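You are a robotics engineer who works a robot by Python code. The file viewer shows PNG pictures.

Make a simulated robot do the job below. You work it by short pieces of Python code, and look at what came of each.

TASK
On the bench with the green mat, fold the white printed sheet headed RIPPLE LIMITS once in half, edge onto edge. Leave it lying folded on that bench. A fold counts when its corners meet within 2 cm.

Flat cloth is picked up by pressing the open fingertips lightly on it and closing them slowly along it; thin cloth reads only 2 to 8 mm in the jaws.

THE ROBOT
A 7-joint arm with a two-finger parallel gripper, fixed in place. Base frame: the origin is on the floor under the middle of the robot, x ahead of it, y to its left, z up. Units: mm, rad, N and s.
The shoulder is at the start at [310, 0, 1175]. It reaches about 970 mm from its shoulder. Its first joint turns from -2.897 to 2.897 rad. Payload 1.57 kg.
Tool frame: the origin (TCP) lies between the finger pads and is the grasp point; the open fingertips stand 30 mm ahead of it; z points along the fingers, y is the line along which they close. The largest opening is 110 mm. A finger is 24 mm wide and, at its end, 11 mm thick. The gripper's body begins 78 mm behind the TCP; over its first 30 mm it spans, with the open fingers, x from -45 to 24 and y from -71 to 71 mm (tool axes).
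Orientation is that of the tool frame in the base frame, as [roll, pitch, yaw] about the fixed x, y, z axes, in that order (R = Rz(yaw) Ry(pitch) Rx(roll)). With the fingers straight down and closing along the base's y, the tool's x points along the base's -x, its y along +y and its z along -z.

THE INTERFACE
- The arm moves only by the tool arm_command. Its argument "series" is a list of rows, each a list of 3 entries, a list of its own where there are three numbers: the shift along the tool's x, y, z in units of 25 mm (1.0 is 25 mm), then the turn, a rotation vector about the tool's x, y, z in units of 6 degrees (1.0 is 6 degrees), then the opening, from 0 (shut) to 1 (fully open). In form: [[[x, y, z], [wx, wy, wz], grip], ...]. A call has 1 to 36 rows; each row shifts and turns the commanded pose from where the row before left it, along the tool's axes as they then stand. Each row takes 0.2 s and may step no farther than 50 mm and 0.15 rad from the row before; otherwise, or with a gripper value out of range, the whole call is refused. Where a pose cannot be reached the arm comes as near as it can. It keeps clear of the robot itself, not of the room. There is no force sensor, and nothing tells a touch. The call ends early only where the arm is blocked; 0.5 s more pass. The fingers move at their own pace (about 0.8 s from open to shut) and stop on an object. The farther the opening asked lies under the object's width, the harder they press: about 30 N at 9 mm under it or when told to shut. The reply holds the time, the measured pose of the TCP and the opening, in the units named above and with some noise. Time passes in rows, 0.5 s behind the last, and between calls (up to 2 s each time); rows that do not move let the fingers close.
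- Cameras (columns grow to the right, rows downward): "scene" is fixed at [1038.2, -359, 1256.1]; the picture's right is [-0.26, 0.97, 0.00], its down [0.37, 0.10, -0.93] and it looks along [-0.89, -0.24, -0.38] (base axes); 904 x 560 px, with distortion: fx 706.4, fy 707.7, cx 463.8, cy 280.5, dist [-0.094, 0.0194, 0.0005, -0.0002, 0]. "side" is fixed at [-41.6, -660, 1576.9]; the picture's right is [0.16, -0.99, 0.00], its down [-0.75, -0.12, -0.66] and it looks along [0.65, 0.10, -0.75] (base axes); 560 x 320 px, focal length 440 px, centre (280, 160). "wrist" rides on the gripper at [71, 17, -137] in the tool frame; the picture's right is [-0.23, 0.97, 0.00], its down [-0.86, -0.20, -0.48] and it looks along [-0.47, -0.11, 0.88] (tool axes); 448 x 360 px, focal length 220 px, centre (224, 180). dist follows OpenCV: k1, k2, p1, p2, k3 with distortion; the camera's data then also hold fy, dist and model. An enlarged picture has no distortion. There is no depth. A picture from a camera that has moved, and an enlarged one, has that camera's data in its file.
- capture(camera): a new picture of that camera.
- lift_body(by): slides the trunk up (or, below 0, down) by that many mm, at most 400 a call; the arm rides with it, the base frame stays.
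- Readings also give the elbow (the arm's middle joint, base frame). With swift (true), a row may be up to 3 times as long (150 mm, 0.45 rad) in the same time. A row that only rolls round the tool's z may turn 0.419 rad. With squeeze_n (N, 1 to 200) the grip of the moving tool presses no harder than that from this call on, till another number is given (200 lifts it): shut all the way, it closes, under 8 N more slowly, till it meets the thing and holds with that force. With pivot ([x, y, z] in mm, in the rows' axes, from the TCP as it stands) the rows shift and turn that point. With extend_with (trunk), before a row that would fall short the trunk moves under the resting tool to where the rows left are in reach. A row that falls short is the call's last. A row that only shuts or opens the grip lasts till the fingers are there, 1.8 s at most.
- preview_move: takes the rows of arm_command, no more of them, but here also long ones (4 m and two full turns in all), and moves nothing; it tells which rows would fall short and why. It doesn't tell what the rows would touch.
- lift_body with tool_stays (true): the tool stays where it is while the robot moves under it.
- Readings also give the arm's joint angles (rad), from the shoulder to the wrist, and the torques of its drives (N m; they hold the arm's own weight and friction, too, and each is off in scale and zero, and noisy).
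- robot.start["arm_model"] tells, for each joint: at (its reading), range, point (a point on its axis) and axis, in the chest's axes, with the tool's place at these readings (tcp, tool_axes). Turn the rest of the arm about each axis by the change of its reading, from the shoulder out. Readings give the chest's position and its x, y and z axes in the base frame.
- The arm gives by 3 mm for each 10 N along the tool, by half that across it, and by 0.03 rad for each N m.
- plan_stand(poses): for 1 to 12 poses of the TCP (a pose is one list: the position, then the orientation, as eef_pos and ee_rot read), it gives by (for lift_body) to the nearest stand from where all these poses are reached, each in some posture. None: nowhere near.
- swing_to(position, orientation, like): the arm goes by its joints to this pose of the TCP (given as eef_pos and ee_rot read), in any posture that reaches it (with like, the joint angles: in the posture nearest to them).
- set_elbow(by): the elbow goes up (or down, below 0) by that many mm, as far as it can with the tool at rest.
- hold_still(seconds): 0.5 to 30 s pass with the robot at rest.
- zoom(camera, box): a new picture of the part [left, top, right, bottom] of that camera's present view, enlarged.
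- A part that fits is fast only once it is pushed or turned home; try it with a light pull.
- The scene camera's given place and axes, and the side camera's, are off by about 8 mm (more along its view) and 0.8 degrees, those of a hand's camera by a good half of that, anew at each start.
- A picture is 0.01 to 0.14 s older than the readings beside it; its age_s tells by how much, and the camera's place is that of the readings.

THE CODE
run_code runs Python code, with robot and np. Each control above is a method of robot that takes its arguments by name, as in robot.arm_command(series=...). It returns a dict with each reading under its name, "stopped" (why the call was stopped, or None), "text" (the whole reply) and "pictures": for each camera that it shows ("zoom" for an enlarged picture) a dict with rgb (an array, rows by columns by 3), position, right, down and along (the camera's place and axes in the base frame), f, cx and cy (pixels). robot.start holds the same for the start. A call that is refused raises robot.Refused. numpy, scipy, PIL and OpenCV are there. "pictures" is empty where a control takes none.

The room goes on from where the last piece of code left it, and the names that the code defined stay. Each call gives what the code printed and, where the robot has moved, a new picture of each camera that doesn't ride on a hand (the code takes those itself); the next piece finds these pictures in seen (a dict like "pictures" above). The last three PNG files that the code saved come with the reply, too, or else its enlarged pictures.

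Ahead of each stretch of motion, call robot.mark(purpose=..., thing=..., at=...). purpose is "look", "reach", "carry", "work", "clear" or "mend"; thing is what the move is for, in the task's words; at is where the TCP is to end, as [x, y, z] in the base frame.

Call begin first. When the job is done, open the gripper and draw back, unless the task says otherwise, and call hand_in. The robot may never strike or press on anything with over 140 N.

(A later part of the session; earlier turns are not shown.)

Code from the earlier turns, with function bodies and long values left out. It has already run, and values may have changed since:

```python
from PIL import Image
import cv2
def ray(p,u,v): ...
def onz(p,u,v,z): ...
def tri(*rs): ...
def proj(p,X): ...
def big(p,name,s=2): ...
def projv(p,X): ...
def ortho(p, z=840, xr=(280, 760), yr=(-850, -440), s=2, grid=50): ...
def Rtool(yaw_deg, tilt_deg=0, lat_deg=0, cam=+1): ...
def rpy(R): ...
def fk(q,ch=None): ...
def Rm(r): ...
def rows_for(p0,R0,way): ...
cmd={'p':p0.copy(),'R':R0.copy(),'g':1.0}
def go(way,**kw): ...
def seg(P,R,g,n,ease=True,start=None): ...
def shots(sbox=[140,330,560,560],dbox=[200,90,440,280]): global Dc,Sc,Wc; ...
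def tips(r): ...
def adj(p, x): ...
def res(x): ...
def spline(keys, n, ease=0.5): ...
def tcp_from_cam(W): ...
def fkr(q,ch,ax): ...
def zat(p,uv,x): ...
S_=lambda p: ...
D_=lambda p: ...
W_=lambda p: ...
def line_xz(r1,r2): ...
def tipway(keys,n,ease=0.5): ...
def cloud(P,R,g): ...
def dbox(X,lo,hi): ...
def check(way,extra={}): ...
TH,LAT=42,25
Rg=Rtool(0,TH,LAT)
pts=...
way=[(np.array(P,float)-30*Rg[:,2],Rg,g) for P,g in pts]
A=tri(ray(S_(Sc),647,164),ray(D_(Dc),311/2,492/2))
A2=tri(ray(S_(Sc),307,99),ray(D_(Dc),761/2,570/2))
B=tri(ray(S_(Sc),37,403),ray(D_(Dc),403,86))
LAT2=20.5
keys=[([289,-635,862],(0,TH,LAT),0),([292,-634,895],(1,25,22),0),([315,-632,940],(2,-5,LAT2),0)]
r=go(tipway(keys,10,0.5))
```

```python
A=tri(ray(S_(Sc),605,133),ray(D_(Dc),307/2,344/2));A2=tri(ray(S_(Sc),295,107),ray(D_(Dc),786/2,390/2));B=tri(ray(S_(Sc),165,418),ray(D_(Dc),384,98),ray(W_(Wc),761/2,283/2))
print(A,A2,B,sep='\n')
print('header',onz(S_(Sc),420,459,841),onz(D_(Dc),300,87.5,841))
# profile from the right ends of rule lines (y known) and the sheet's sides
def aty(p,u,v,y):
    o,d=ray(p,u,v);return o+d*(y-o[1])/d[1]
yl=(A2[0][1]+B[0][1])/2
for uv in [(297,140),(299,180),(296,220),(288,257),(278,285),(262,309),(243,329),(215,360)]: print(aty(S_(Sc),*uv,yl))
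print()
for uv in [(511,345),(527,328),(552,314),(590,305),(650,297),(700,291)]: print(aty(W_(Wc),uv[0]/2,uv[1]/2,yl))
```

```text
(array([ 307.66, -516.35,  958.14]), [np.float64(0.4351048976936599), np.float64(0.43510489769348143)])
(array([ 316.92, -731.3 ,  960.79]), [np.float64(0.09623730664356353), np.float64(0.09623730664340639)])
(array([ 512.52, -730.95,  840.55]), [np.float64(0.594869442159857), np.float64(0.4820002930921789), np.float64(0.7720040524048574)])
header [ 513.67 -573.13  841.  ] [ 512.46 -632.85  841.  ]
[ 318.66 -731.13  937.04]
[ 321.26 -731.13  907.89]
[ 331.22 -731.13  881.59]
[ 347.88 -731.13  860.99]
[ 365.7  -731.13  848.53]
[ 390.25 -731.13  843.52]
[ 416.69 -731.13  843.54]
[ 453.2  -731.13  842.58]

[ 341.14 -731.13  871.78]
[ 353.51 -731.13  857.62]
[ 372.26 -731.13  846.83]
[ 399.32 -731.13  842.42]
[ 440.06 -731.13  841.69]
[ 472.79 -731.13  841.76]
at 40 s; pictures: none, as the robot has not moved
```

```python
from scipy.optimize import minimize
N=26;Lf=279.4-19;ds=Lf/N
def shape(th,P):
    return P[0]+np.concatenate([[0],np.cumsum(ds*np.cos(th))]),P[1]+np.concatenate([[0],np.cumsum(ds*np.sin(th))])
def step(th,xprev,Nprev,P,tilt,Lg,mu,kc=3.0):
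    # energy per unit weight/length; th: direction of each piece, going from the grip to the free end
    a0=np.radians(tilt-90);Bk=Lg**3/ds
    w=np.full(N+1,ds);w[0]=0;w[-1]=ds/2
    def E(t):
        x,z=shape(t,P);d=np.diff(np.concatenate([[a0],t]));k=np.full(N,Bk);k[0]*=2
        pen=np.minimum(z-841,0);s=np.sqrt((x-xprev)**2+0.01)
        e=0.5*(k*d*d).sum()+(w*z).sum()+0.5*kc*ds*(pen**2).sum()+(mu*Nprev*s).sum()
        gz=w+kc*ds*pen;gx=mu*Nprev*(x-xprev)/s
        cz=np.cumsum(gz[::-1])[::-1][1:];cx=np.cumsum(gx[::-1])[::-1][1:]
        m=k*d;g=m-np.concatenate([m[1:],[0]])+ds*(np.cos(t)*cz-np.sin(t)*cx)
        return e/1e3,g/1e3
    for it in range(3):
        th=minimize(E,th,jac=True,method='BFGS',options={'gtol':1e-4}).x
        x,z=shape(th,P);Nprev=0.4*Nprev-0.6*kc*ds*np.minimum(z-841,0)
    return th,x,z,Nprev
def simulate(path,Lg,mu,state=None):
    if state is None:
        th=np.zeros(N);th[:3]=[-.75,-.6,-.4];x,z=shape(th,path[0][:2]);Np=np.full(N+1,ds*0.5)
    else: th,x,z,Np=state
    out=[]
    for p in path:
        th,x,z,Np=step(th,x,Np,p[:2],p[2],Lg,mu);out.append((th,x,z,Np))
    return out
def lin(keys,st=6):
    keys=np.array(keys,float);o=[keys[0]]
    for a,b in zip(keys[:-1],keys[1:]):
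        n=max(1,int(np.linalg.norm((b-a)*[1,1,1.5])/st));o+=[a+(b-a)*(i+1)/n for i in range(n)]
    return o
obs=np.array([[321.3,907.9],[331.2,881.6],[347.9,861],[365.7,848.5],[390,843.5],[341.1,871.8],[353.5,857.6],[372.3,846.8]])
p1=lin([(289,865,42),(292,897,25),(313,942,-5)])
ST={}
for Lg in (35,45,55,65,80):
    for mu in (0.3,0.6,1.0):
        o=simulate(p1,Lg,mu);th,x,z,Np=o[-1];ST[Lg,mu]=o[-1]
        xx=np.interp(np.linspace(0,N,500),range(N+1),x);zz=np.interp(np.linspace(0,N,500),range(N+1),z)
        e=[np.min(np.hypot(xx-a,zz-b)) for a,b in obs];print(Lg,mu,'end x %.1f'%x[-1],'rms %.1f'%np.sqrt(np.mean(np.square(e))))
```

```text
35 0.3 end x 513.7 rms 1.2
35 0.6 end x 520.4 rms 6.5
35 1.0 end x 525.3 rms 11.6
45 0.3 end x 514.1 rms 1.6
45 0.6 end x 519.5 rms 5.8
45 1.0 end x 523.8 rms 10.2
55 0.3 end x 514.7 rms 2.3
55 0.6 end x 518.9 rms 5.6
55 1.0 end x 522.6 rms 9.1
65 0.3 end x 515.3 rms 2.8
65 0.6 end x 518.6 rms 5.5
65 1.0 end x 521.6 rms 8.3
80 0.3 end x 516.0 rms 3.6
80 0.6 end x 518.5 rms 5.6
80 1.0 end x 520.8 rms 7.7
at 40 s; pictures: none, as the robot has not moved
```

```python
def draw(curves,name):
    im=np.full((500,1100,3),255,np.uint8)
    f=lambda x,z:(int((x-280)*3),int(480-(z-835)*3))
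    for x in range(300,650,50): cv2.line(im,f(x,835),f(x,1000),(220,220,220),1);cv2.putText(im,str(x),f(x,836),0,0.4,(0,0,0))
    for z in range(840,1000,20): cv2.line(im,f(280,z),f(650,z),(220,220,220),1);cv2.putText(im,str(z),f(282,z),0,0.4,(0,0,0))
    for x,z,c in curves: cv2.polylines(im,[np.array([f(a,b) for a,b in zip(x,z)])],False,c,1,cv2.LINE_AA)
    Image.fromarray(im).save(name)
paths={'high':[(313,942,-5),(370,955,-30),(440,935,-55),(485,895,-60),(495,865,-60)],
'low':[(313,942,-5),(350,925,-35),(410,900,-60),(460,875,-62),(495,865,-60)],
'vlow':[(313,942,-5),(335,905,-45),(380,878,-62),(440,866,-62),(495,862,-60)]}
for (nm,k),fn in zip(paths.items(),'abc'):
    cur=[]
    for Lg,col in((35,(255,0,0)),(45,(0,160,0)),(55,(0,0,255)),(70,(0,0,0))):
        st=simulate(p1,Lg,0.27)[-1];o=simulate(lin(k),Lg,0.27,st)
        print(nm,Lg,[round(q[1][-1]) for q in o[::5]],round(o[-1][1][-1]))
        cur+=[(q[1],q[2],col) for q in (o[len(o)//2],o[-1])]
    draw(cur,fn+'.png')
```

```text
high 35 [512, 512, 512, 513, 513, 513, 514, 514] 514
high 45 [513, 513, 513, 514, 514, 515, 515, 515] 515
high 55 [514, 514, 514, 515, 516, 516, 517, 517] 517
high 70 [515, 515, 518, 532, 539, 539, 540, 540] 540
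low 35 [512, 512, 513, 513, 513, 513, 513, 513] 513
low 45 [513, 513, 513, 514, 514, 514, 515, 515] 514
low 55 [514, 514, 515, 516, 516, 516, 516, 516] 516
low 70 [515, 516, 525, 543, 545, 545, 545, 545] 545
vlow 35 [512, 512, 512, 513, 513, 513, 513, 513, 513] 513
vlow 45 [513, 513, 513, 514, 514, 514, 514, 514, 514] 514
vlow 55 [514, 514, 514, 515, 515, 515, 515, 515, 515] 515
vlow 70 [515, 515, 519, 531, 532, 531, 531, 531, 531] 531
at 40 s; pictures: a.png, b.png, c.png
```

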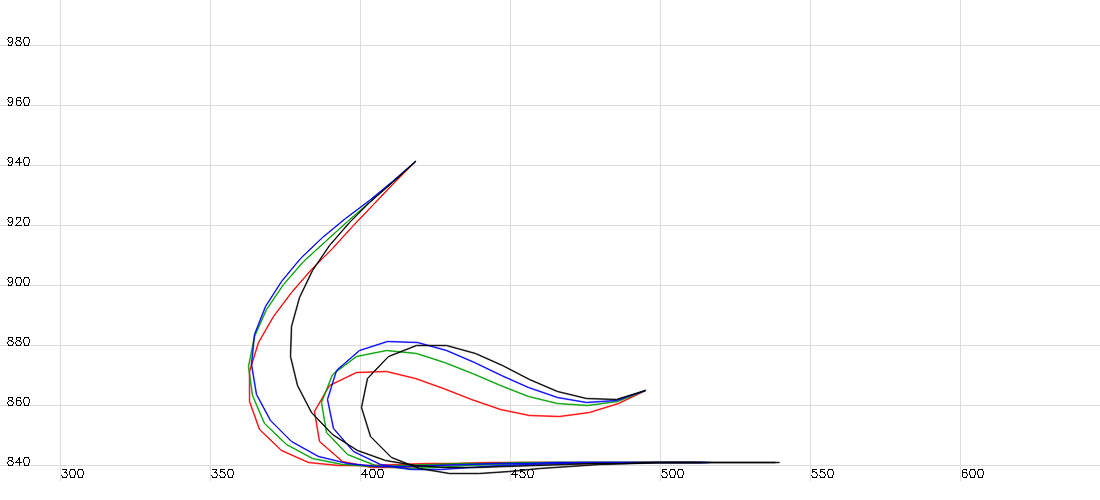

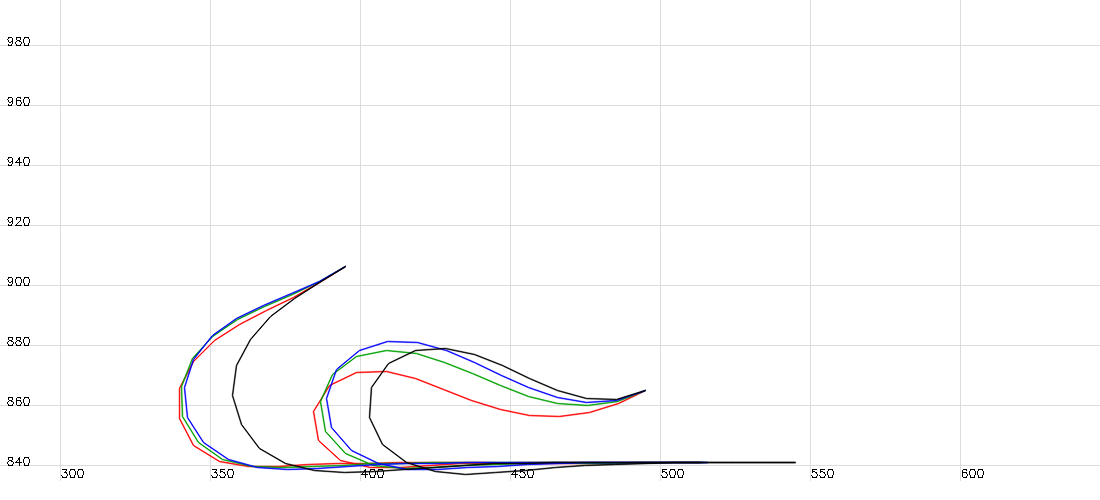

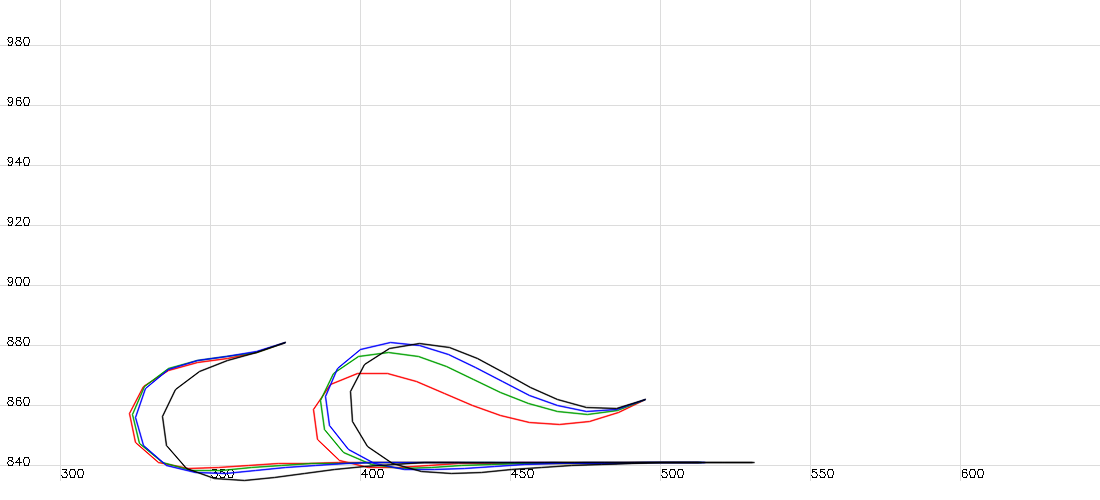

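```python
keys=[([315,-632,940],(2,-5,LAT2),0),([370,-632,952],(1,-30,LAT2),0),([438,-632,932],(0,-52,LAT2),0),([480,-632,892],(-0.5,-60,LAT2),0)]
way=tipway(keys,15,0.5)
check(way[-2:])
print(robot.preview_move(series=rows_for(cmd['p'],cmd['R'],way))['text'])
robot.mark(purpose='work',thing='white printed sheet RIPPLE LIMITS',at=way[-1][0].tolist())
r=go(way);shots(sbox=[170,280,570,530],dbox=[200,140,420,290])
```

```text
[ 473. -632.  901.] 0.0  green:47(body) blue:256(fing-) lcr:108(body)
[ 480. -632.  892.] 0.0  green:36(body) blue:261(fing-) lcr:107(body)
every row is in reach
t 43.0 pos [504.5, -621.1, 909.7] err [0.07 0.61 3.65] roterr(deg) [-0.14 -0.31  0.15] open 1.8 stopped None tq [-0.81, 29.3, 6.19, -2.67, -0.51, -0.79, -0.26]
at 43 s; pictures: scene, side, a.png, b.png, c.png
```

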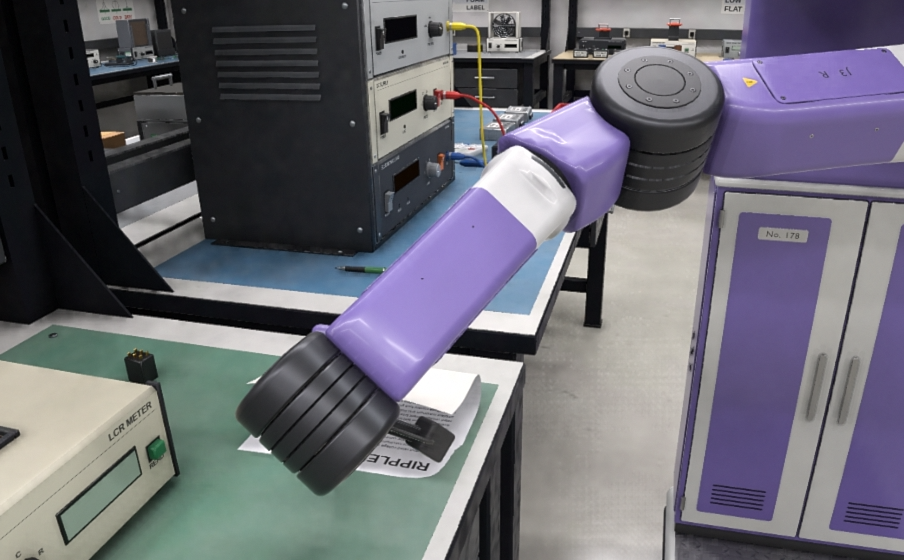

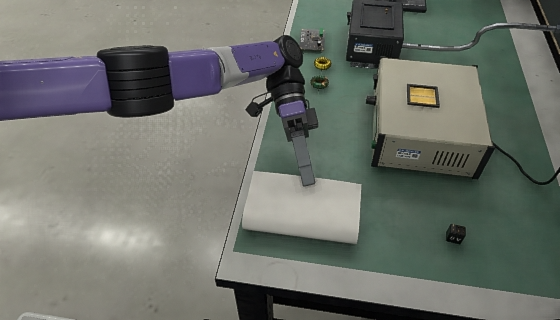

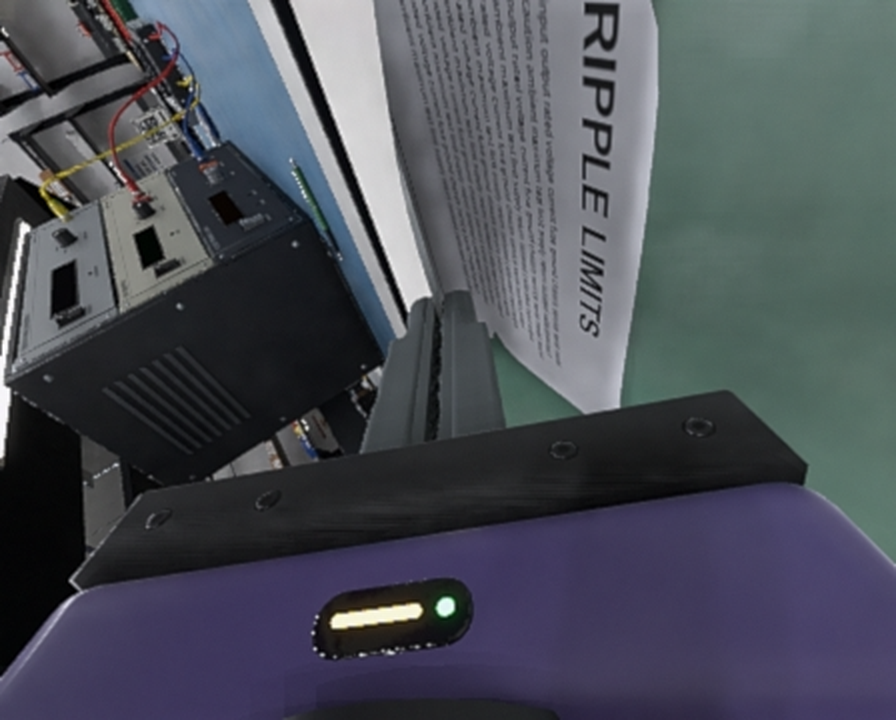

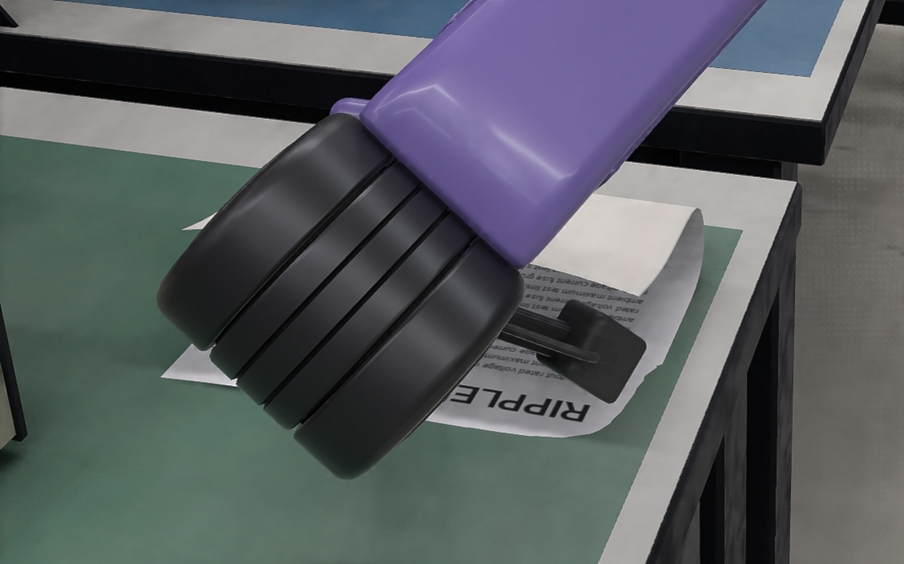

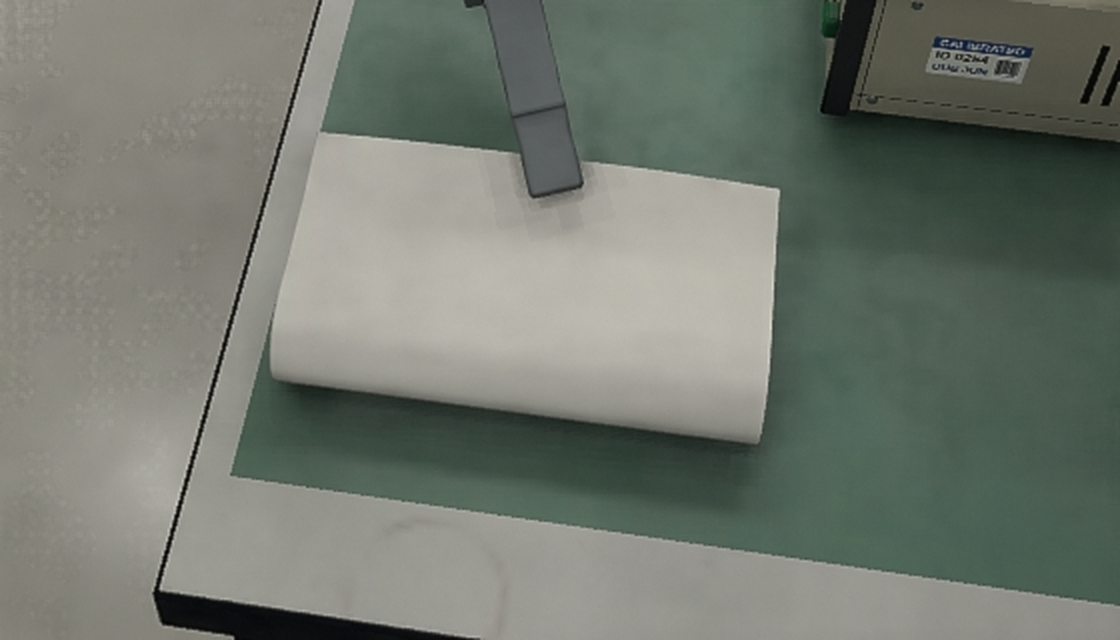

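```python
A=tri(ray(S_(Sc),642,294),ray(D_(Dc),320/2,131/2));A2=tri(ray(S_(Sc),182,229),ray(D_(Dc),780/2,189/2))
print(A,A2,sep='\n')
print('B',onz(S_(Sc),161,377,840.6),'header',onz(S_(Sc),480,429,841),onz(W_(Wc),650/2,170/2,841),onz(W_(Wc),622/2,395/2,841))
print('tip',np.array(r['eef_pos'])+30*Rm(r['ee_rot'])[:,2])
ys=-516
prof=np.array([aty(S_(Sc),*uv,ys) for uv in [(642,294),(668,257),(685,225),(697,208),(703,220),(702,250),(692,290),(675,335)]]);print(prof)
cur=[(prof[:,0],prof[:,2],(255,0,255))]
kk=[(313,942,-5),(370,954,-30),(438,934,-52),(480,895,-60)]
SIM={}
for Lg,col in((35,(255,0,0)),(45,(0,160,0)),(55,(0,0,255)),(70,(0,0,0))):
    st=simulate(p1,Lg,0.27)[-1];o=simulate(lin(kk),Lg,0.27,st);SIM[Lg]=o[-1]
    print(Lg,o[-1][1][-1]);cur.append((o[-1][1],o[-1][2],col))
draw(cur,'a.png')
```

```text
(array([ 497.95, -515.3 ,  896.47]), [np.float64(0.9234392156271225), np.float64(0.9234392156272714)])
(array([ 497.49, -729.82,  896.75]), [np.float64(0.0629310759827107), np.float64(0.06293107598272783)])
B [ 531.07 -728.09  840.6 ] header [ 530.99 -576.8   841.  ] [ 529.52 -574.32  841.  ] [ 529.98 -685.52  841.  ]
tip [ 480.18 -631.49  895.54]
[[ 492.24 -516.    892.78]
 [ 449.61 -516.    885.39]
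 [ 418.65 -516.    884.17]
 [ 395.27 -516.    880.21]
 [ 383.04 -516.    866.67]
 [ 385.15 -516.    850.9 ]
 [ 405.68 -516.    840.67]
 [ 438.51 -516.    836.66]]
35 513.8297468789062
45 515.0824209985359
55 516.8160018320231
70 547.059352869555
at 43 s; pictures: a.png
```

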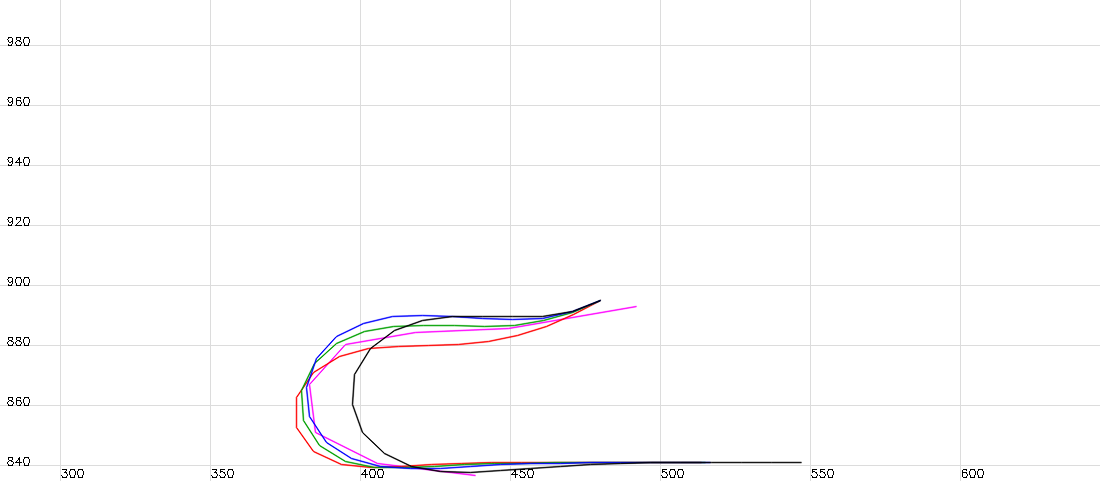

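```python
def tang(rr,x,z):
    o,d=rr;t=np.array([d[0],d[2]]);t/=np.linalg.norm(t);n=np.array([-t[1],t[0]])
    s=(x-o[0])*n[0]+(z-o[2])*n[1];return s
r1=ray(D_(Dc),520/2,412/2);r2=ray(S_(Sc),640,201)
for Lg,mu in ((35,.1),(35,.15),(42,.12),(42,.17),(50,.15),(50,.2),(58,.2),(58,.24),(66,.27),(66,.32)):
    st=simulate(p1,Lg,mu)[-1];o=simulate(lin(kk),Lg,mu,st);th,x,z,_=o[-1]
    xx=np.interp(np.linspace(0,N,500),range(N+1),st[1]);zz=np.interp(np.linspace(0,N,500),range(N+1),st[2])
    e=[np.min(np.hypot(xx-a,zz-b)) for a,b in obs]
    m=x<440
    print(Lg,mu,'end1 %.1f rms %.1f'%(st[1][-1],np.sqrt(np.mean(np.square(e)))),'end2 %.1f'%x[-1],'side tangent %.1f'%tang(r1,x,z).min(),'scene tangent %.1f'%tang(r2,x[m],z[m]).min())
```

```text
Traceback (most recent call last):
  File "code29", line 10, in <module>
    print(Lg,mu,'end1 %.1f rms %.1f'%(st[1][-1],np.sqrt(np.mean(np.square(e)))),'end2 %.1f'%x[-1],'side tangent %.1f'%tang(r1,x,z).min(),'scene tangent %.1f'%tang(r2,x[m],z[m]).min())
                                                                                                                                                              ~~~~~~~~~~~~~~~~~~~~~~^^
ValueError: zero-size array to reduction operation minimum which has no identity
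at 43 s; pictures: none, as the robot has not moved
```

```python
for Lg,mu in ((35,.13),(35,.17),(42,.16),(42,.2),(50,.19),(50,.22),(58,.22),(58,.25),(66,.27),(66,.30)):
    st=simulate(p1,Lg,mu)[-1];o=simulate(lin(kk),Lg,mu,st);th,x,z,_=o[-1]
    xx=np.interp(np.linspace(0,N,500),range(N+1),st[1]);zz=np.interp(np.linspace(0,N,500),range(N+1),st[2])
    e=[np.min(np.hypot(xx-a,zz-b)) for a,b in obs]
    m=np.arange(N+1)>4
    print(Lg,mu,'end1 %.1f rms %.1f'%(st[1][-1],np.sqrt(np.mean(np.square(e)))),'end2 %.1f'%x[-1],'side tangent %.1f'%tang(r1,x,z).min(),'scene tangent %.1f'%tang(r2,x[m],z[m]).min())
```

```text
35 0.13 end1 507.1 rms 5.3 end2 618.8 side tangent 37.2 scene tangent 28.6
35 0.17 end1 509.0 rms 4.0 end2 513.9 side tangent -9.2 scene tangent 2.3
42 0.16 end1 509.7 rms 3.5 end2 585.7 side tangent 22.9 scene tangent 17.6
42 0.2 end1 511.1 rms 2.5 end2 514.9 side tangent -6.9 scene tangent -0.9
50 0.19 end1 511.9 rms 2.1 end2 567.1 side tangent 15.9 scene tangent 11.3
50 0.22 end1 512.6 rms 1.8 end2 517.5 side tangent -4.3 scene tangent -2.5
58 0.22 end1 513.5 rms 2.0 end2 555.1 side tangent 11.9 scene tangent 7.2
58 0.25 end1 514.0 rms 2.1 end2 519.5 side tangent -2.5 scene tangent -3.1
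66 0.27 end1 514.9 rms 2.7 end2 533.4 side tangent 3.8 scene tangent 0.1
66 0.3 end1 515.3 rms 2.9 end2 518.8 side tangent -2.0 scene tangent -4.0
at 43 s; pictures: none, as the robot has not moved
```

```python
M=40;dl=279.4/M
def free_relax(Lg,mu,overlap=0,pin=None,iters=25,ztop=2.0,verbose=False):
    # from the header end (fixed at 0,0, heading -x) round the fold to the loose edge
    s=(np.arange(M)+.5)*dl;th=np.pi-np.pi*1.15*np.clip((s-100)/75,0,1)+0.15*np.pi*np.clip((s-190)/60,0,1)
    Bk=Lg**3/dl;w=np.full(M+1,dl);w[[0,-1]]/=2;kc=20*dl
    floor=np.where(np.arange(M+1)>M*0.7,ztop,0)
    def sh(t): return np.concatenate([[0],np.cumsum(dl*np.cos(t))]),np.concatenate([[0],np.cumsum(dl*np.sin(t))])
    def solve(th,hold,xp,Np):
        def E(t):
            x,z=sh(t);d=np.diff(t);pen=np.minimum(z-floor,0);ss=np.sqrt((x-xp)**2+0.0004)
            e=.5*Bk*(d*d).sum()+(w*z).sum()+.5*kc*(pen**2).sum()+(mu*Np*ss).sum()
            gz=w+kc*pen;gx=mu*Np*(x-xp)/ss
            for i,hx,hz in hold:
                if hx is not None: e+=50*(x[i]-hx)**2;gx[i]+=100*(x[i]-hx)
                e+=50*(z[i]-hz)**2;gz[i]+=100*(z[i]-hz)
            cz=np.cumsum(gz[::-1])[::-1][1:];cx=np.cumsum(gx[::-1])[::-1][1:]
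            m=Bk*d;g=np.concatenate([[0],m])-np.concatenate([m,[0]])+dl*(np.cos(t)*cz-np.sin(t)*cx)
            return e/1e3,g/1e3
        t=minimize(E,th,jac=True,method='BFGS',options={'gtol':1e-4}).x;return (t,)+sh(t)
    th,x,z=solve(th,[(M,overlap,ztop)],np.zeros(M+1),np.zeros(M+1))
    F=(-100*(x[-1]-overlap),-100*(z[-1]-ztop)+kc*max(ztop-z[-1],0));first=(x.copy(),z.copy())
    Np=np.zeros(M+1);Np[-1]=max(F[1],0)
    for it in range(iters):
        th,x,z=solve(th,[],x,Np);Np=0.5*Np-0.5*kc*np.minimum(z-floor,0)*(floor>0)
    return F,first,(x,z)
for Lg in (35,42,46,50,54,58,66):
    o=[free_relax(Lg,mu,iters=10) for mu in(0.23,0.5,1.0)]
    print(Lg,'tip force H,V',np.array(o[0][0]),'loop h %.0f, back x %.0f'%(o[0][1][1].max(),o[0][1][0].min()),'end x after release',[round(q[2][0][-1]) for q in o])
```

```text
35 tip force H,V [1.34 5.24] loop h 31, back x -128 end x after release [-1, 0, 0]
42 tip force H,V [ 4.05 31.93] loop h 39, back x -125 end x after release [0, 0, 0]
46 tip force H,V [ 5.49 25.62] loop h 43, back x -123 end x after release [-1, 0, 0]
50 tip force H,V [ 5.71 18.34] loop h 47, back x -121 end x after release [-279, 0, 0]
54 tip force H,V [ 4.62 10.  ] loop h 51, back x -119 end x after release [-279, 0, 0]
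58 tip force H,V [1.27 0.96] loop h 54, back x -117 end x after release [-279, -279, -279]
66 tip force H,V [ -8.3  -21.14] loop h 59, back x -113 end x after release [-279, -279, -279]
at 43 s; pictures: none, as the robot has not moved
```

```python
keys=[([480,-632,892],(-0.5,-60,LAT2),0),([498,-631.5,872],(-0.4,-58,LAT2),0),([510,-631,857],(-0.3,-55,LAT2),0)]
way=tipway(keys,6,0.6)
check(way[-2:])
print(robot.preview_move(series=rows_for(cmd['p'],cmd['R'],way))['text'])
robot.mark(purpose='work',thing='white printed sheet RIPPLE LIMITS',at=way[-1][0].tolist())
r=go(way);shots(sbox=[170,280,570,530],dbox=[200,140,420,290])
print('tip',np.array(r['eef_pos'])+30*Rm(r['ee_rot'])[:,2])
```

```text
[ 507. -631.  860.] 0.0  green:8(fing+) blue:283(fing-) lcr:109(body)
[ 510. -631.  857.] 0.0  green:5(fing+) blue:285(fing-) lcr:109(body)
every row is in reach
t 44.6 pos [533.2, -620.6, 872.3] err [ 0.13  0.01 -0.82] roterr(deg) [-0.15  0.15 -0.02] open 1.8 stopped None tq [-1.43, 29.4, 5.4, -3.27, -0.64, -0.71, -0.28]
tip [ 510.08 -631.02  856.27]
at 45 s; pictures: scene, side, a.png, b.png, c.png
```

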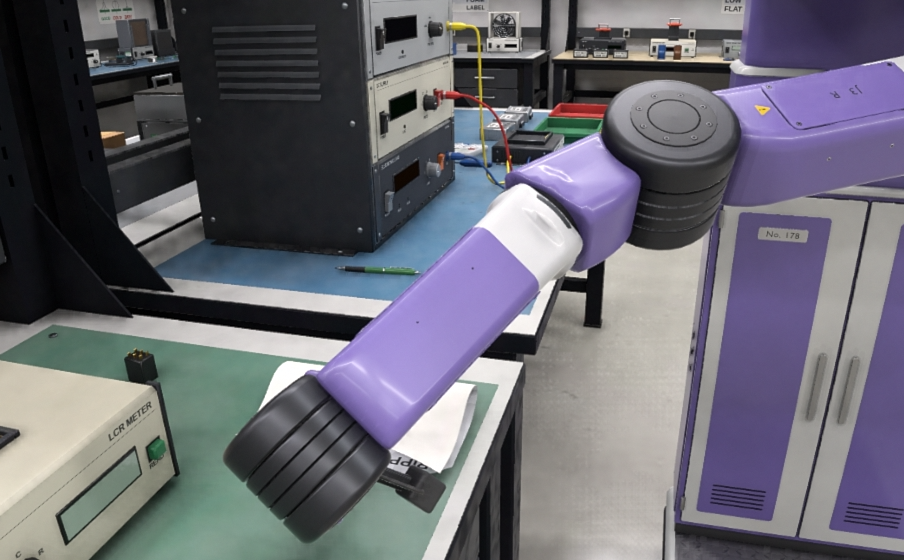

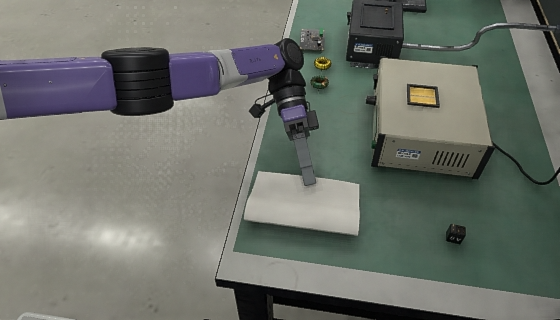

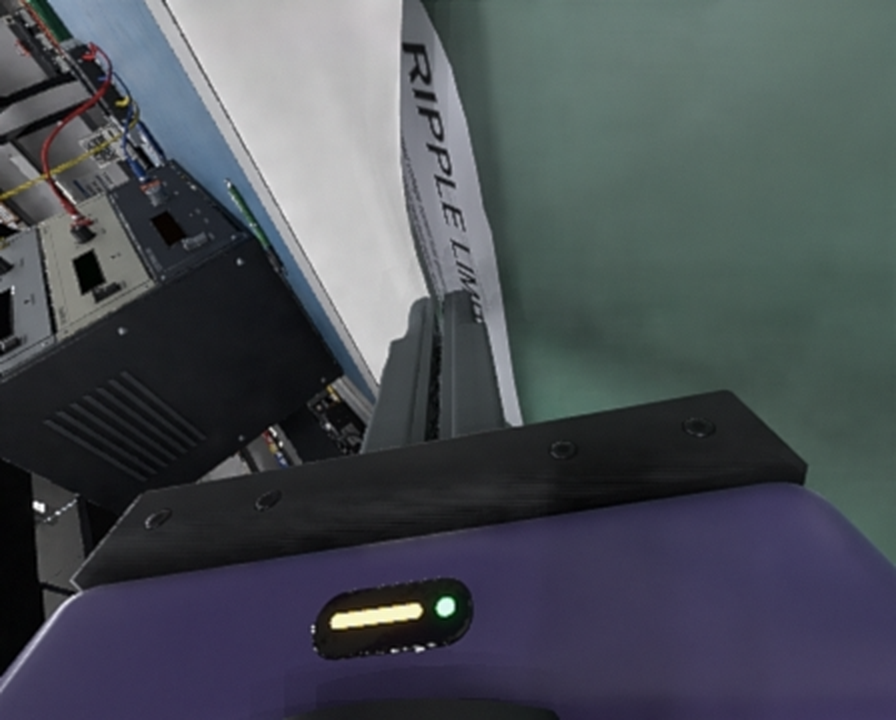

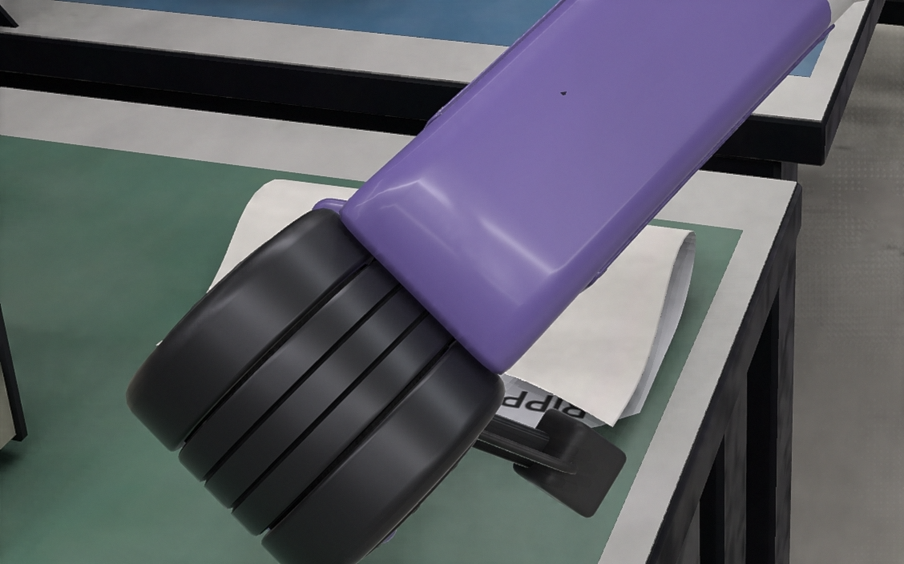

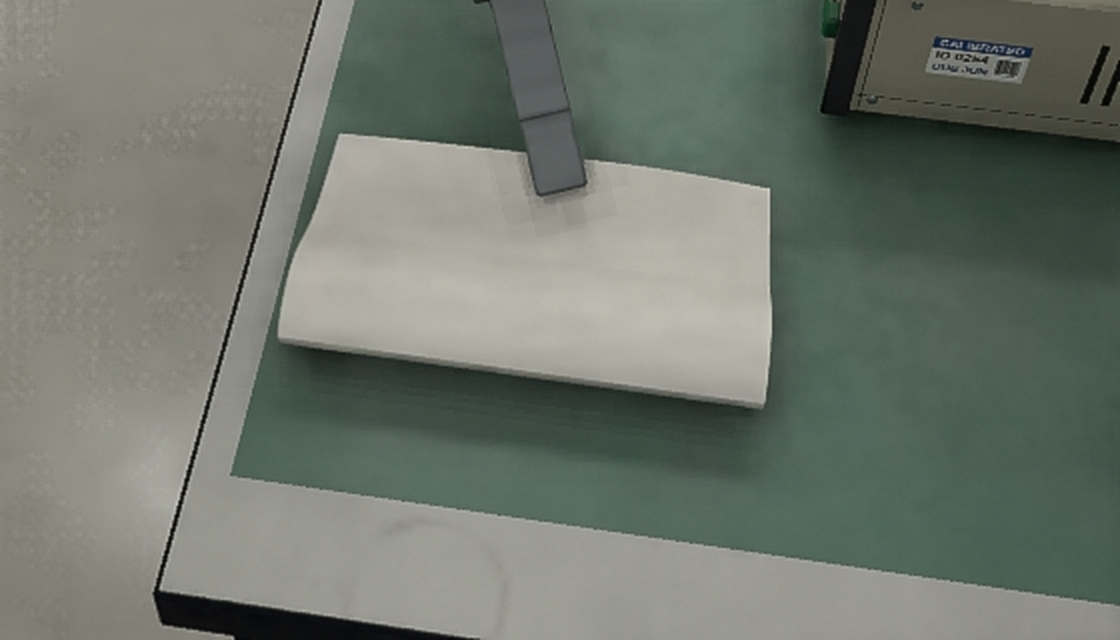

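```python
A=tri(ray(S_(Sc),611,426),ray(D_(Dc),339/2,134/2));print('A',A,'A2',onz(D_(Dc),385,94,A[0][2]))
print('header',onz(W_(Wc),485/2,200/2,841),onz(W_(Wc),520/2,415/2,841),onz(W_(Wc),462/2,100/2,841))
print('lower side',onz(S_(Sc),640,412,840.8),onz(S_(Sc),672,335,840.8))
print('loop',line_xz(ray(S_(Sc),670,228),ray(D_(Dc),520/2,376/2)))
print('loop end +y',tri(ray(S_(Sc),695,233),ray(D_(Dc),279/2,338/2)))
print('loop end -y',tri(ray(S_(Sc),276,180),ray(D_(Dc),765/2,404/2)))
ys=-516.5
prof=np.array([aty(S_(Sc),*uv,ys) for uv in [(611,426),(633,392),(650,350),(662,305),(674,262),(686,236),(694,233),(694,260),(686,305),(672,335)]]);print(prof)
big(robot.zoom(camera='scene',box=[400,360,530,480])['pictures']['zoom'],'a.png',1)
big(robot.zoom(camera='side',box=[235,160,375,240])['pictures']['zoom'],'b.png',2)
```

```text
A (array([ 531.77, -517.81,  854.22]), [np.float64(0.8128347679064482), np.float64(0.812834767906463)]) A2 [ 531.29 -729.57  854.22]
header [ 525.93 -580.38  841.  ] [ 525.04 -709.66  841.  ] [ 523.16 -550.5   841.  ]
lower side [ 503.18 -514.63  840.8 ] [ 444.7  -515.79  840.8 ]
loop (array([ 397.84, -528.83,  868.82]), array([ 397.84, -624.48,  868.82]))
loop end +y (array([ 400.14, -515.94,  869.21]), [np.float64(0.12514337907630582), np.float64(0.12514337907623915)])
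loop end -y (array([ 401.8 , -733.72,  869.43]), [np.float64(2.912522033827239), np.float64(2.9125220338273285)])
[[ 538.52 -516.5   859.51]
 [ 506.74 -516.5   853.31]
 [ 479.57 -516.5   856.04]
 [ 458.89 -516.5   865.99]
 [ 437.32 -516.5   875.33]
 [ 414.92 -516.5   876.04]
 [ 399.36 -516.5   868.68]
 [ 399.51 -516.5   853.72]
 [ 415.59 -516.5   838.38]
 [ 442.05 -516.5   838.93]]
at 45 s; pictures: a.png, b.png
```

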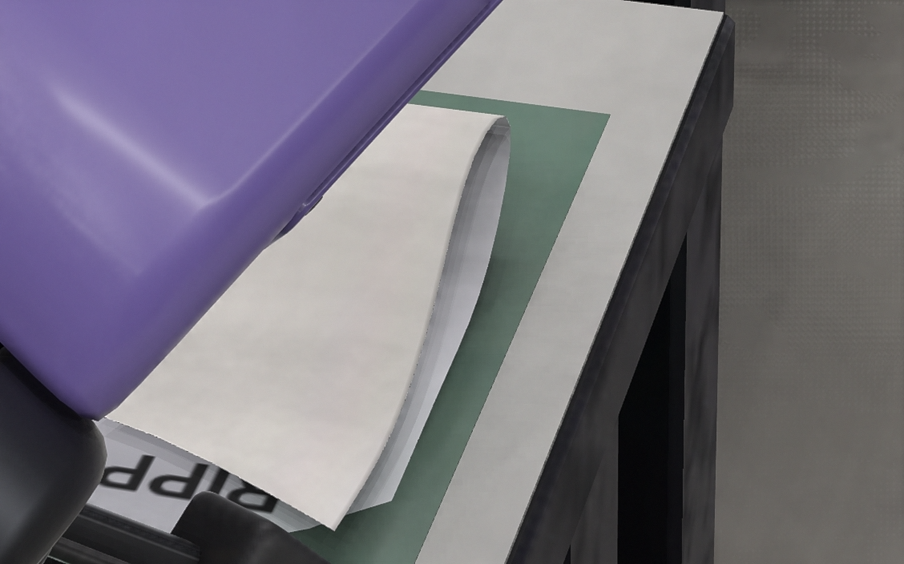

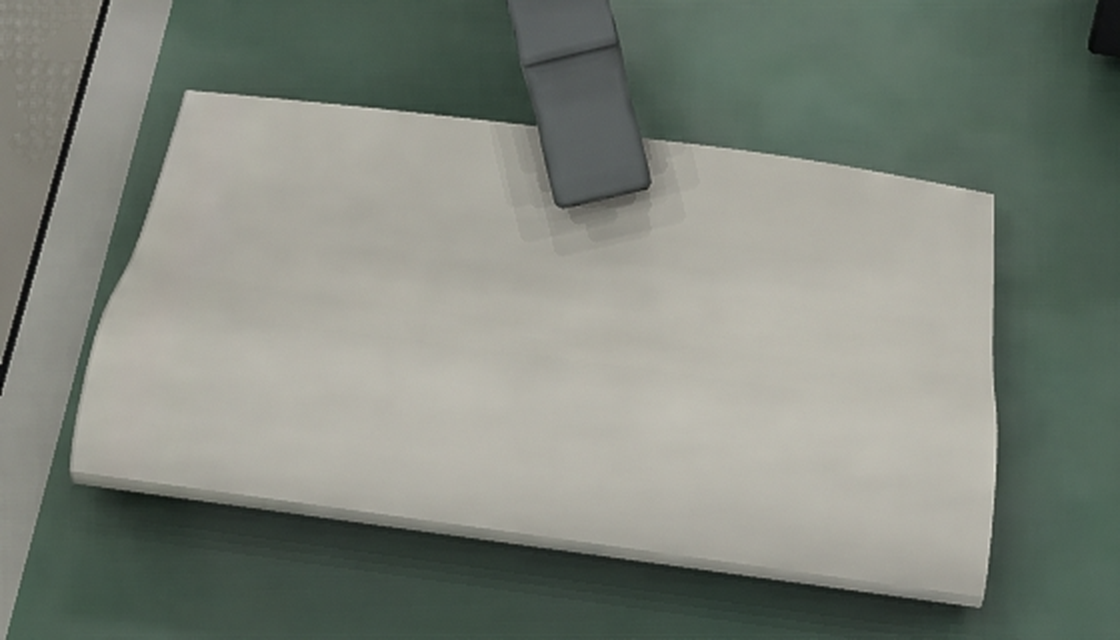

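```python
from scipy.interpolate import PchipInterpolator
S=[0,.25,.5,.75,1]
TP=PchipInterpolator(S,[55,45,30,13,0]);LA=PchipInterpolator(S,[20.5,19,13,5,0])
LX=PchipInterpolator(S,[510.5,512,517,527,539]);LZ=PchipInterpolator(S,[856.2,856,853,849.5,847])
way=[];n=12
for i in range(1,n+1):
    s=i/n;o=2+42*s;R=Rtool(-0.3,-float(TP(s)),float(LA(s)))
    Pt=np.array([LX(s),-631+7*s,LZ(s)])-R[:,1]*o/2
    way.append((Pt-30*R[:,2],R,o/110))
print(R[:,1]);check(way)
robot.mark(purpose='work',thing='white printed sheet RIPPLE LIMITS',at=way[-1][0].tolist())
r=go(way);shots(sbox=[170,300,530,525],dbox=[200,140,420,290])
print('tip',np.array(r['eef_pos'])+30*Rm(r['ee_rot'])[:,2])
```

```text
[ 1.   -0.01  0.  ]
[ 509. -630.  858.] 0.05  green:4(fing+) blue:282(fing-) lcr:109(body)
[ 508. -630.  859.] 0.08  green:5(fing+) blue:280(fing-) lcr:109(body)
[ 508. -629.  860.] 0.11  green:5(fing+) blue:278(fing-) lcr:108(body)
[ 507. -629.  861.] 0.15  green:5(fing+) blue:276(fing-) lcr:105(body)
[ 507. -628.  860.] 0.18  green:5(fing+) blue:273(fing-) lcr:102(body)
[ 507. -627.  859.] 0.21  green:5(fing+) blue:271(fing-) lcr:97(body)
[ 508. -627.  857.] 0.24  green:5(fing+) blue:270(fing-) lcr:93(body)
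[ 509. -626.  855.] 0.27  green:5(fing+) blue:269(fing-) lcr:88(body)
[ 511. -626.  853.] 0.3  green:6(fing+) blue:268(fing-) lcr:83(body)
[ 512. -625.  851.] 0.34  green:6(fing+) blue:267(fing-) lcr:80(body)
[ 515. -624.  849.] 0.37  green:6(fing+) blue:263(body) lcr:78(body)
[ 517. -624.  847.] 0.4  green:7(fing-) blue:255(body) lcr:76(body)
t 47.9 pos [516.6, -624.7, 878.6] err [-0.4  -0.82  1.6 ] roterr(deg) [-0.06  0.15  0.03] open 44.0 stopped None tq [-0.68, 27.85, 8.45, 0.71, 0.24, 0.05, -0.2]
tip [ 516.52 -624.73  848.6 ]
at 48 s; pictures: scene, side, a.png, b.png, c.png
```

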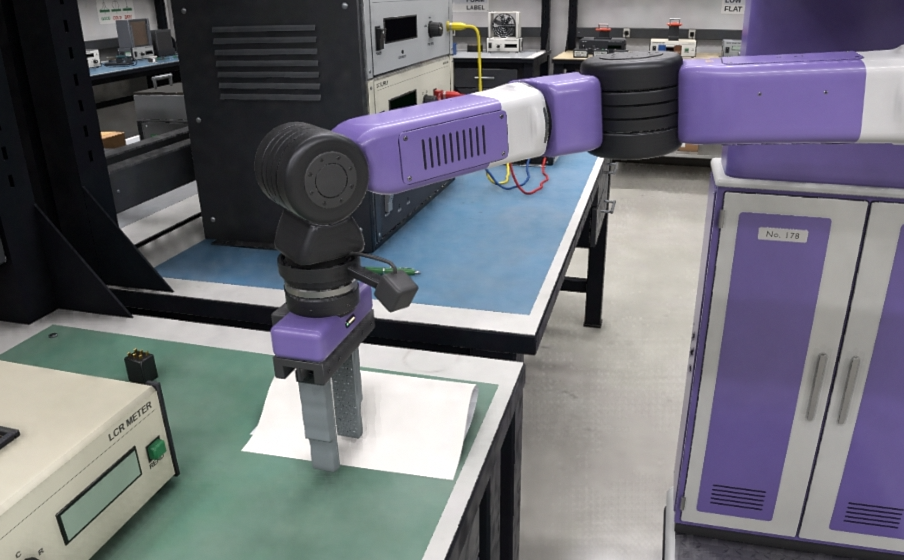

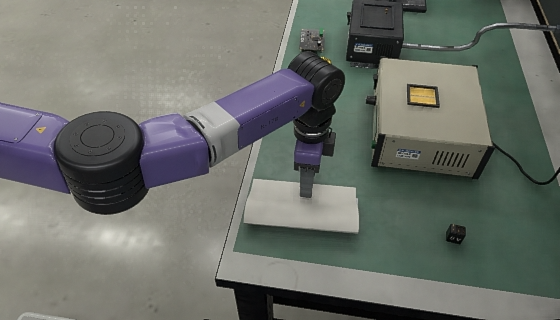

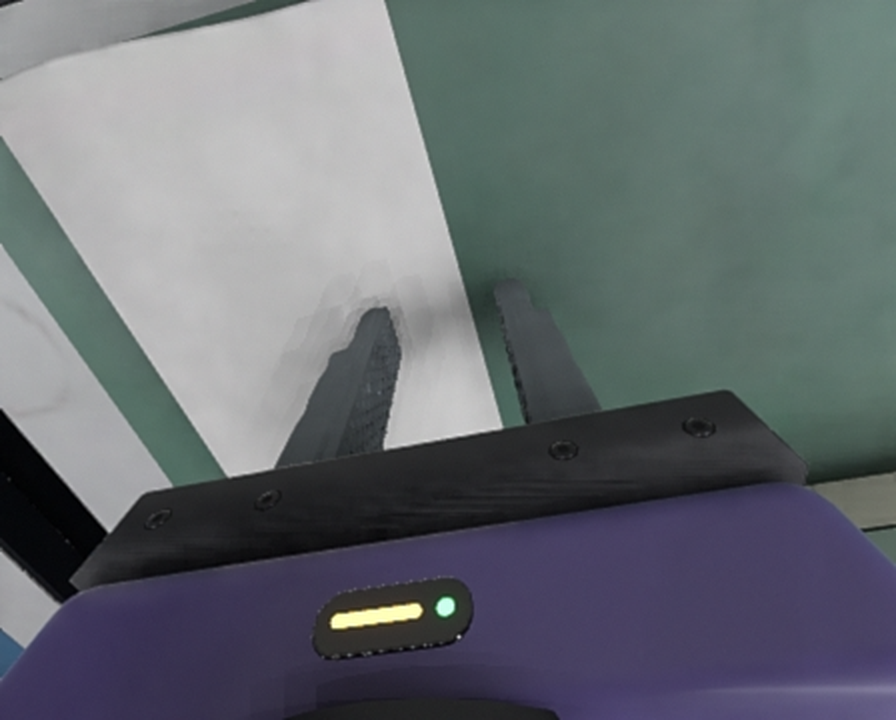

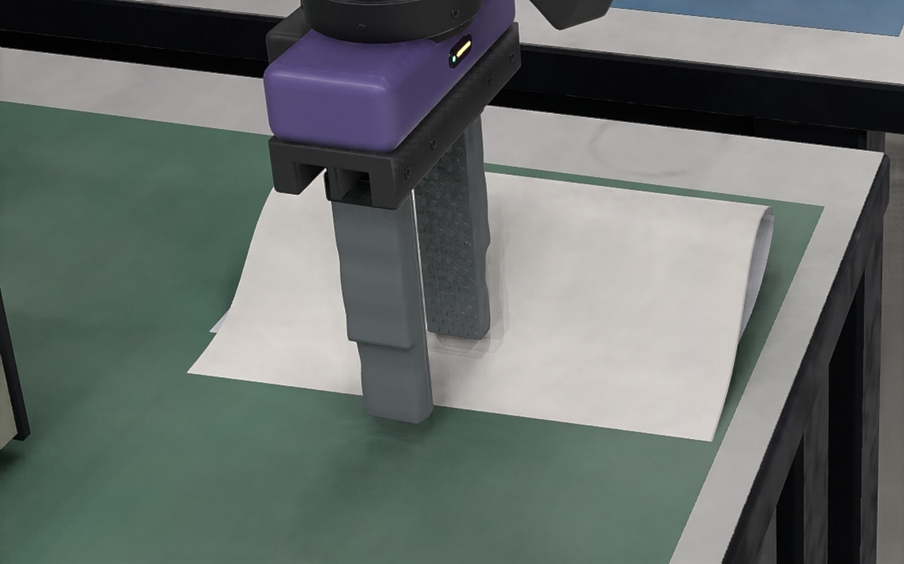

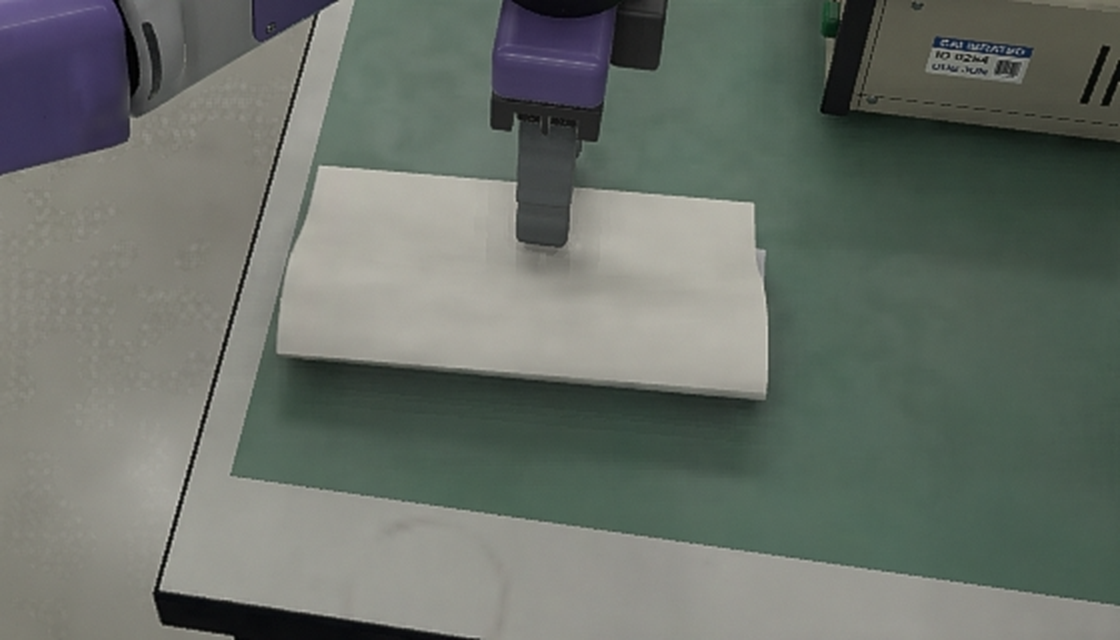

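```python
print('top A',tri(ray(S_(Sc),712,441),ray(D_(Dc),319/2,166/2)))
print('top A2',tri(ray(S_(Sc),187,373),ray(D_(Dc),754/2,203/2)))
print('low pt',tri(ray(S_(Sc),209,331),ray(D_(Dc),766/2,250/2)))
print('loop end +y',tri(ray(S_(Sc),773,209),ray(D_(Dc),277/2,353/2)))
print('loop end -y',onz(D_(Dc),767/2,397/2,869))
Image.fromarray(ortho(S_(Sc),z=841,xr=(340,580),yr=(-770,-480),s=3)).save('a.png')
big(robot.zoom(camera='scene',box=[220,380,320,470])['pictures']['zoom'],'b.png',1)
big(robot.zoom(camera='scene',box=[400,370,530,490])['pictures']['zoom'],'c.png',1)
```

```text
top A (array([ 521.04, -508.6 ,  840.09]), [np.float64(0.24954706020679), np.float64(0.24954706020672146)])
top A2 (array([ 531.94, -723.69,  840.22]), [np.float64(0.08047584957579168), np.float64(0.08047584957569161)])
low pt (array([ 504.15, -730.57,  840.42]), [np.float64(0.11374130145692098), np.float64(0.11374130145689017)])
loop end +y (array([ 394.31, -516.32,  866.07]), [np.float64(0.09683978536102913), np.float64(0.09683978536102682)])
loop end -y [ 404.16 -731.78  869.  ]
at 48 s; pictures: a.png, b.png, c.png
```

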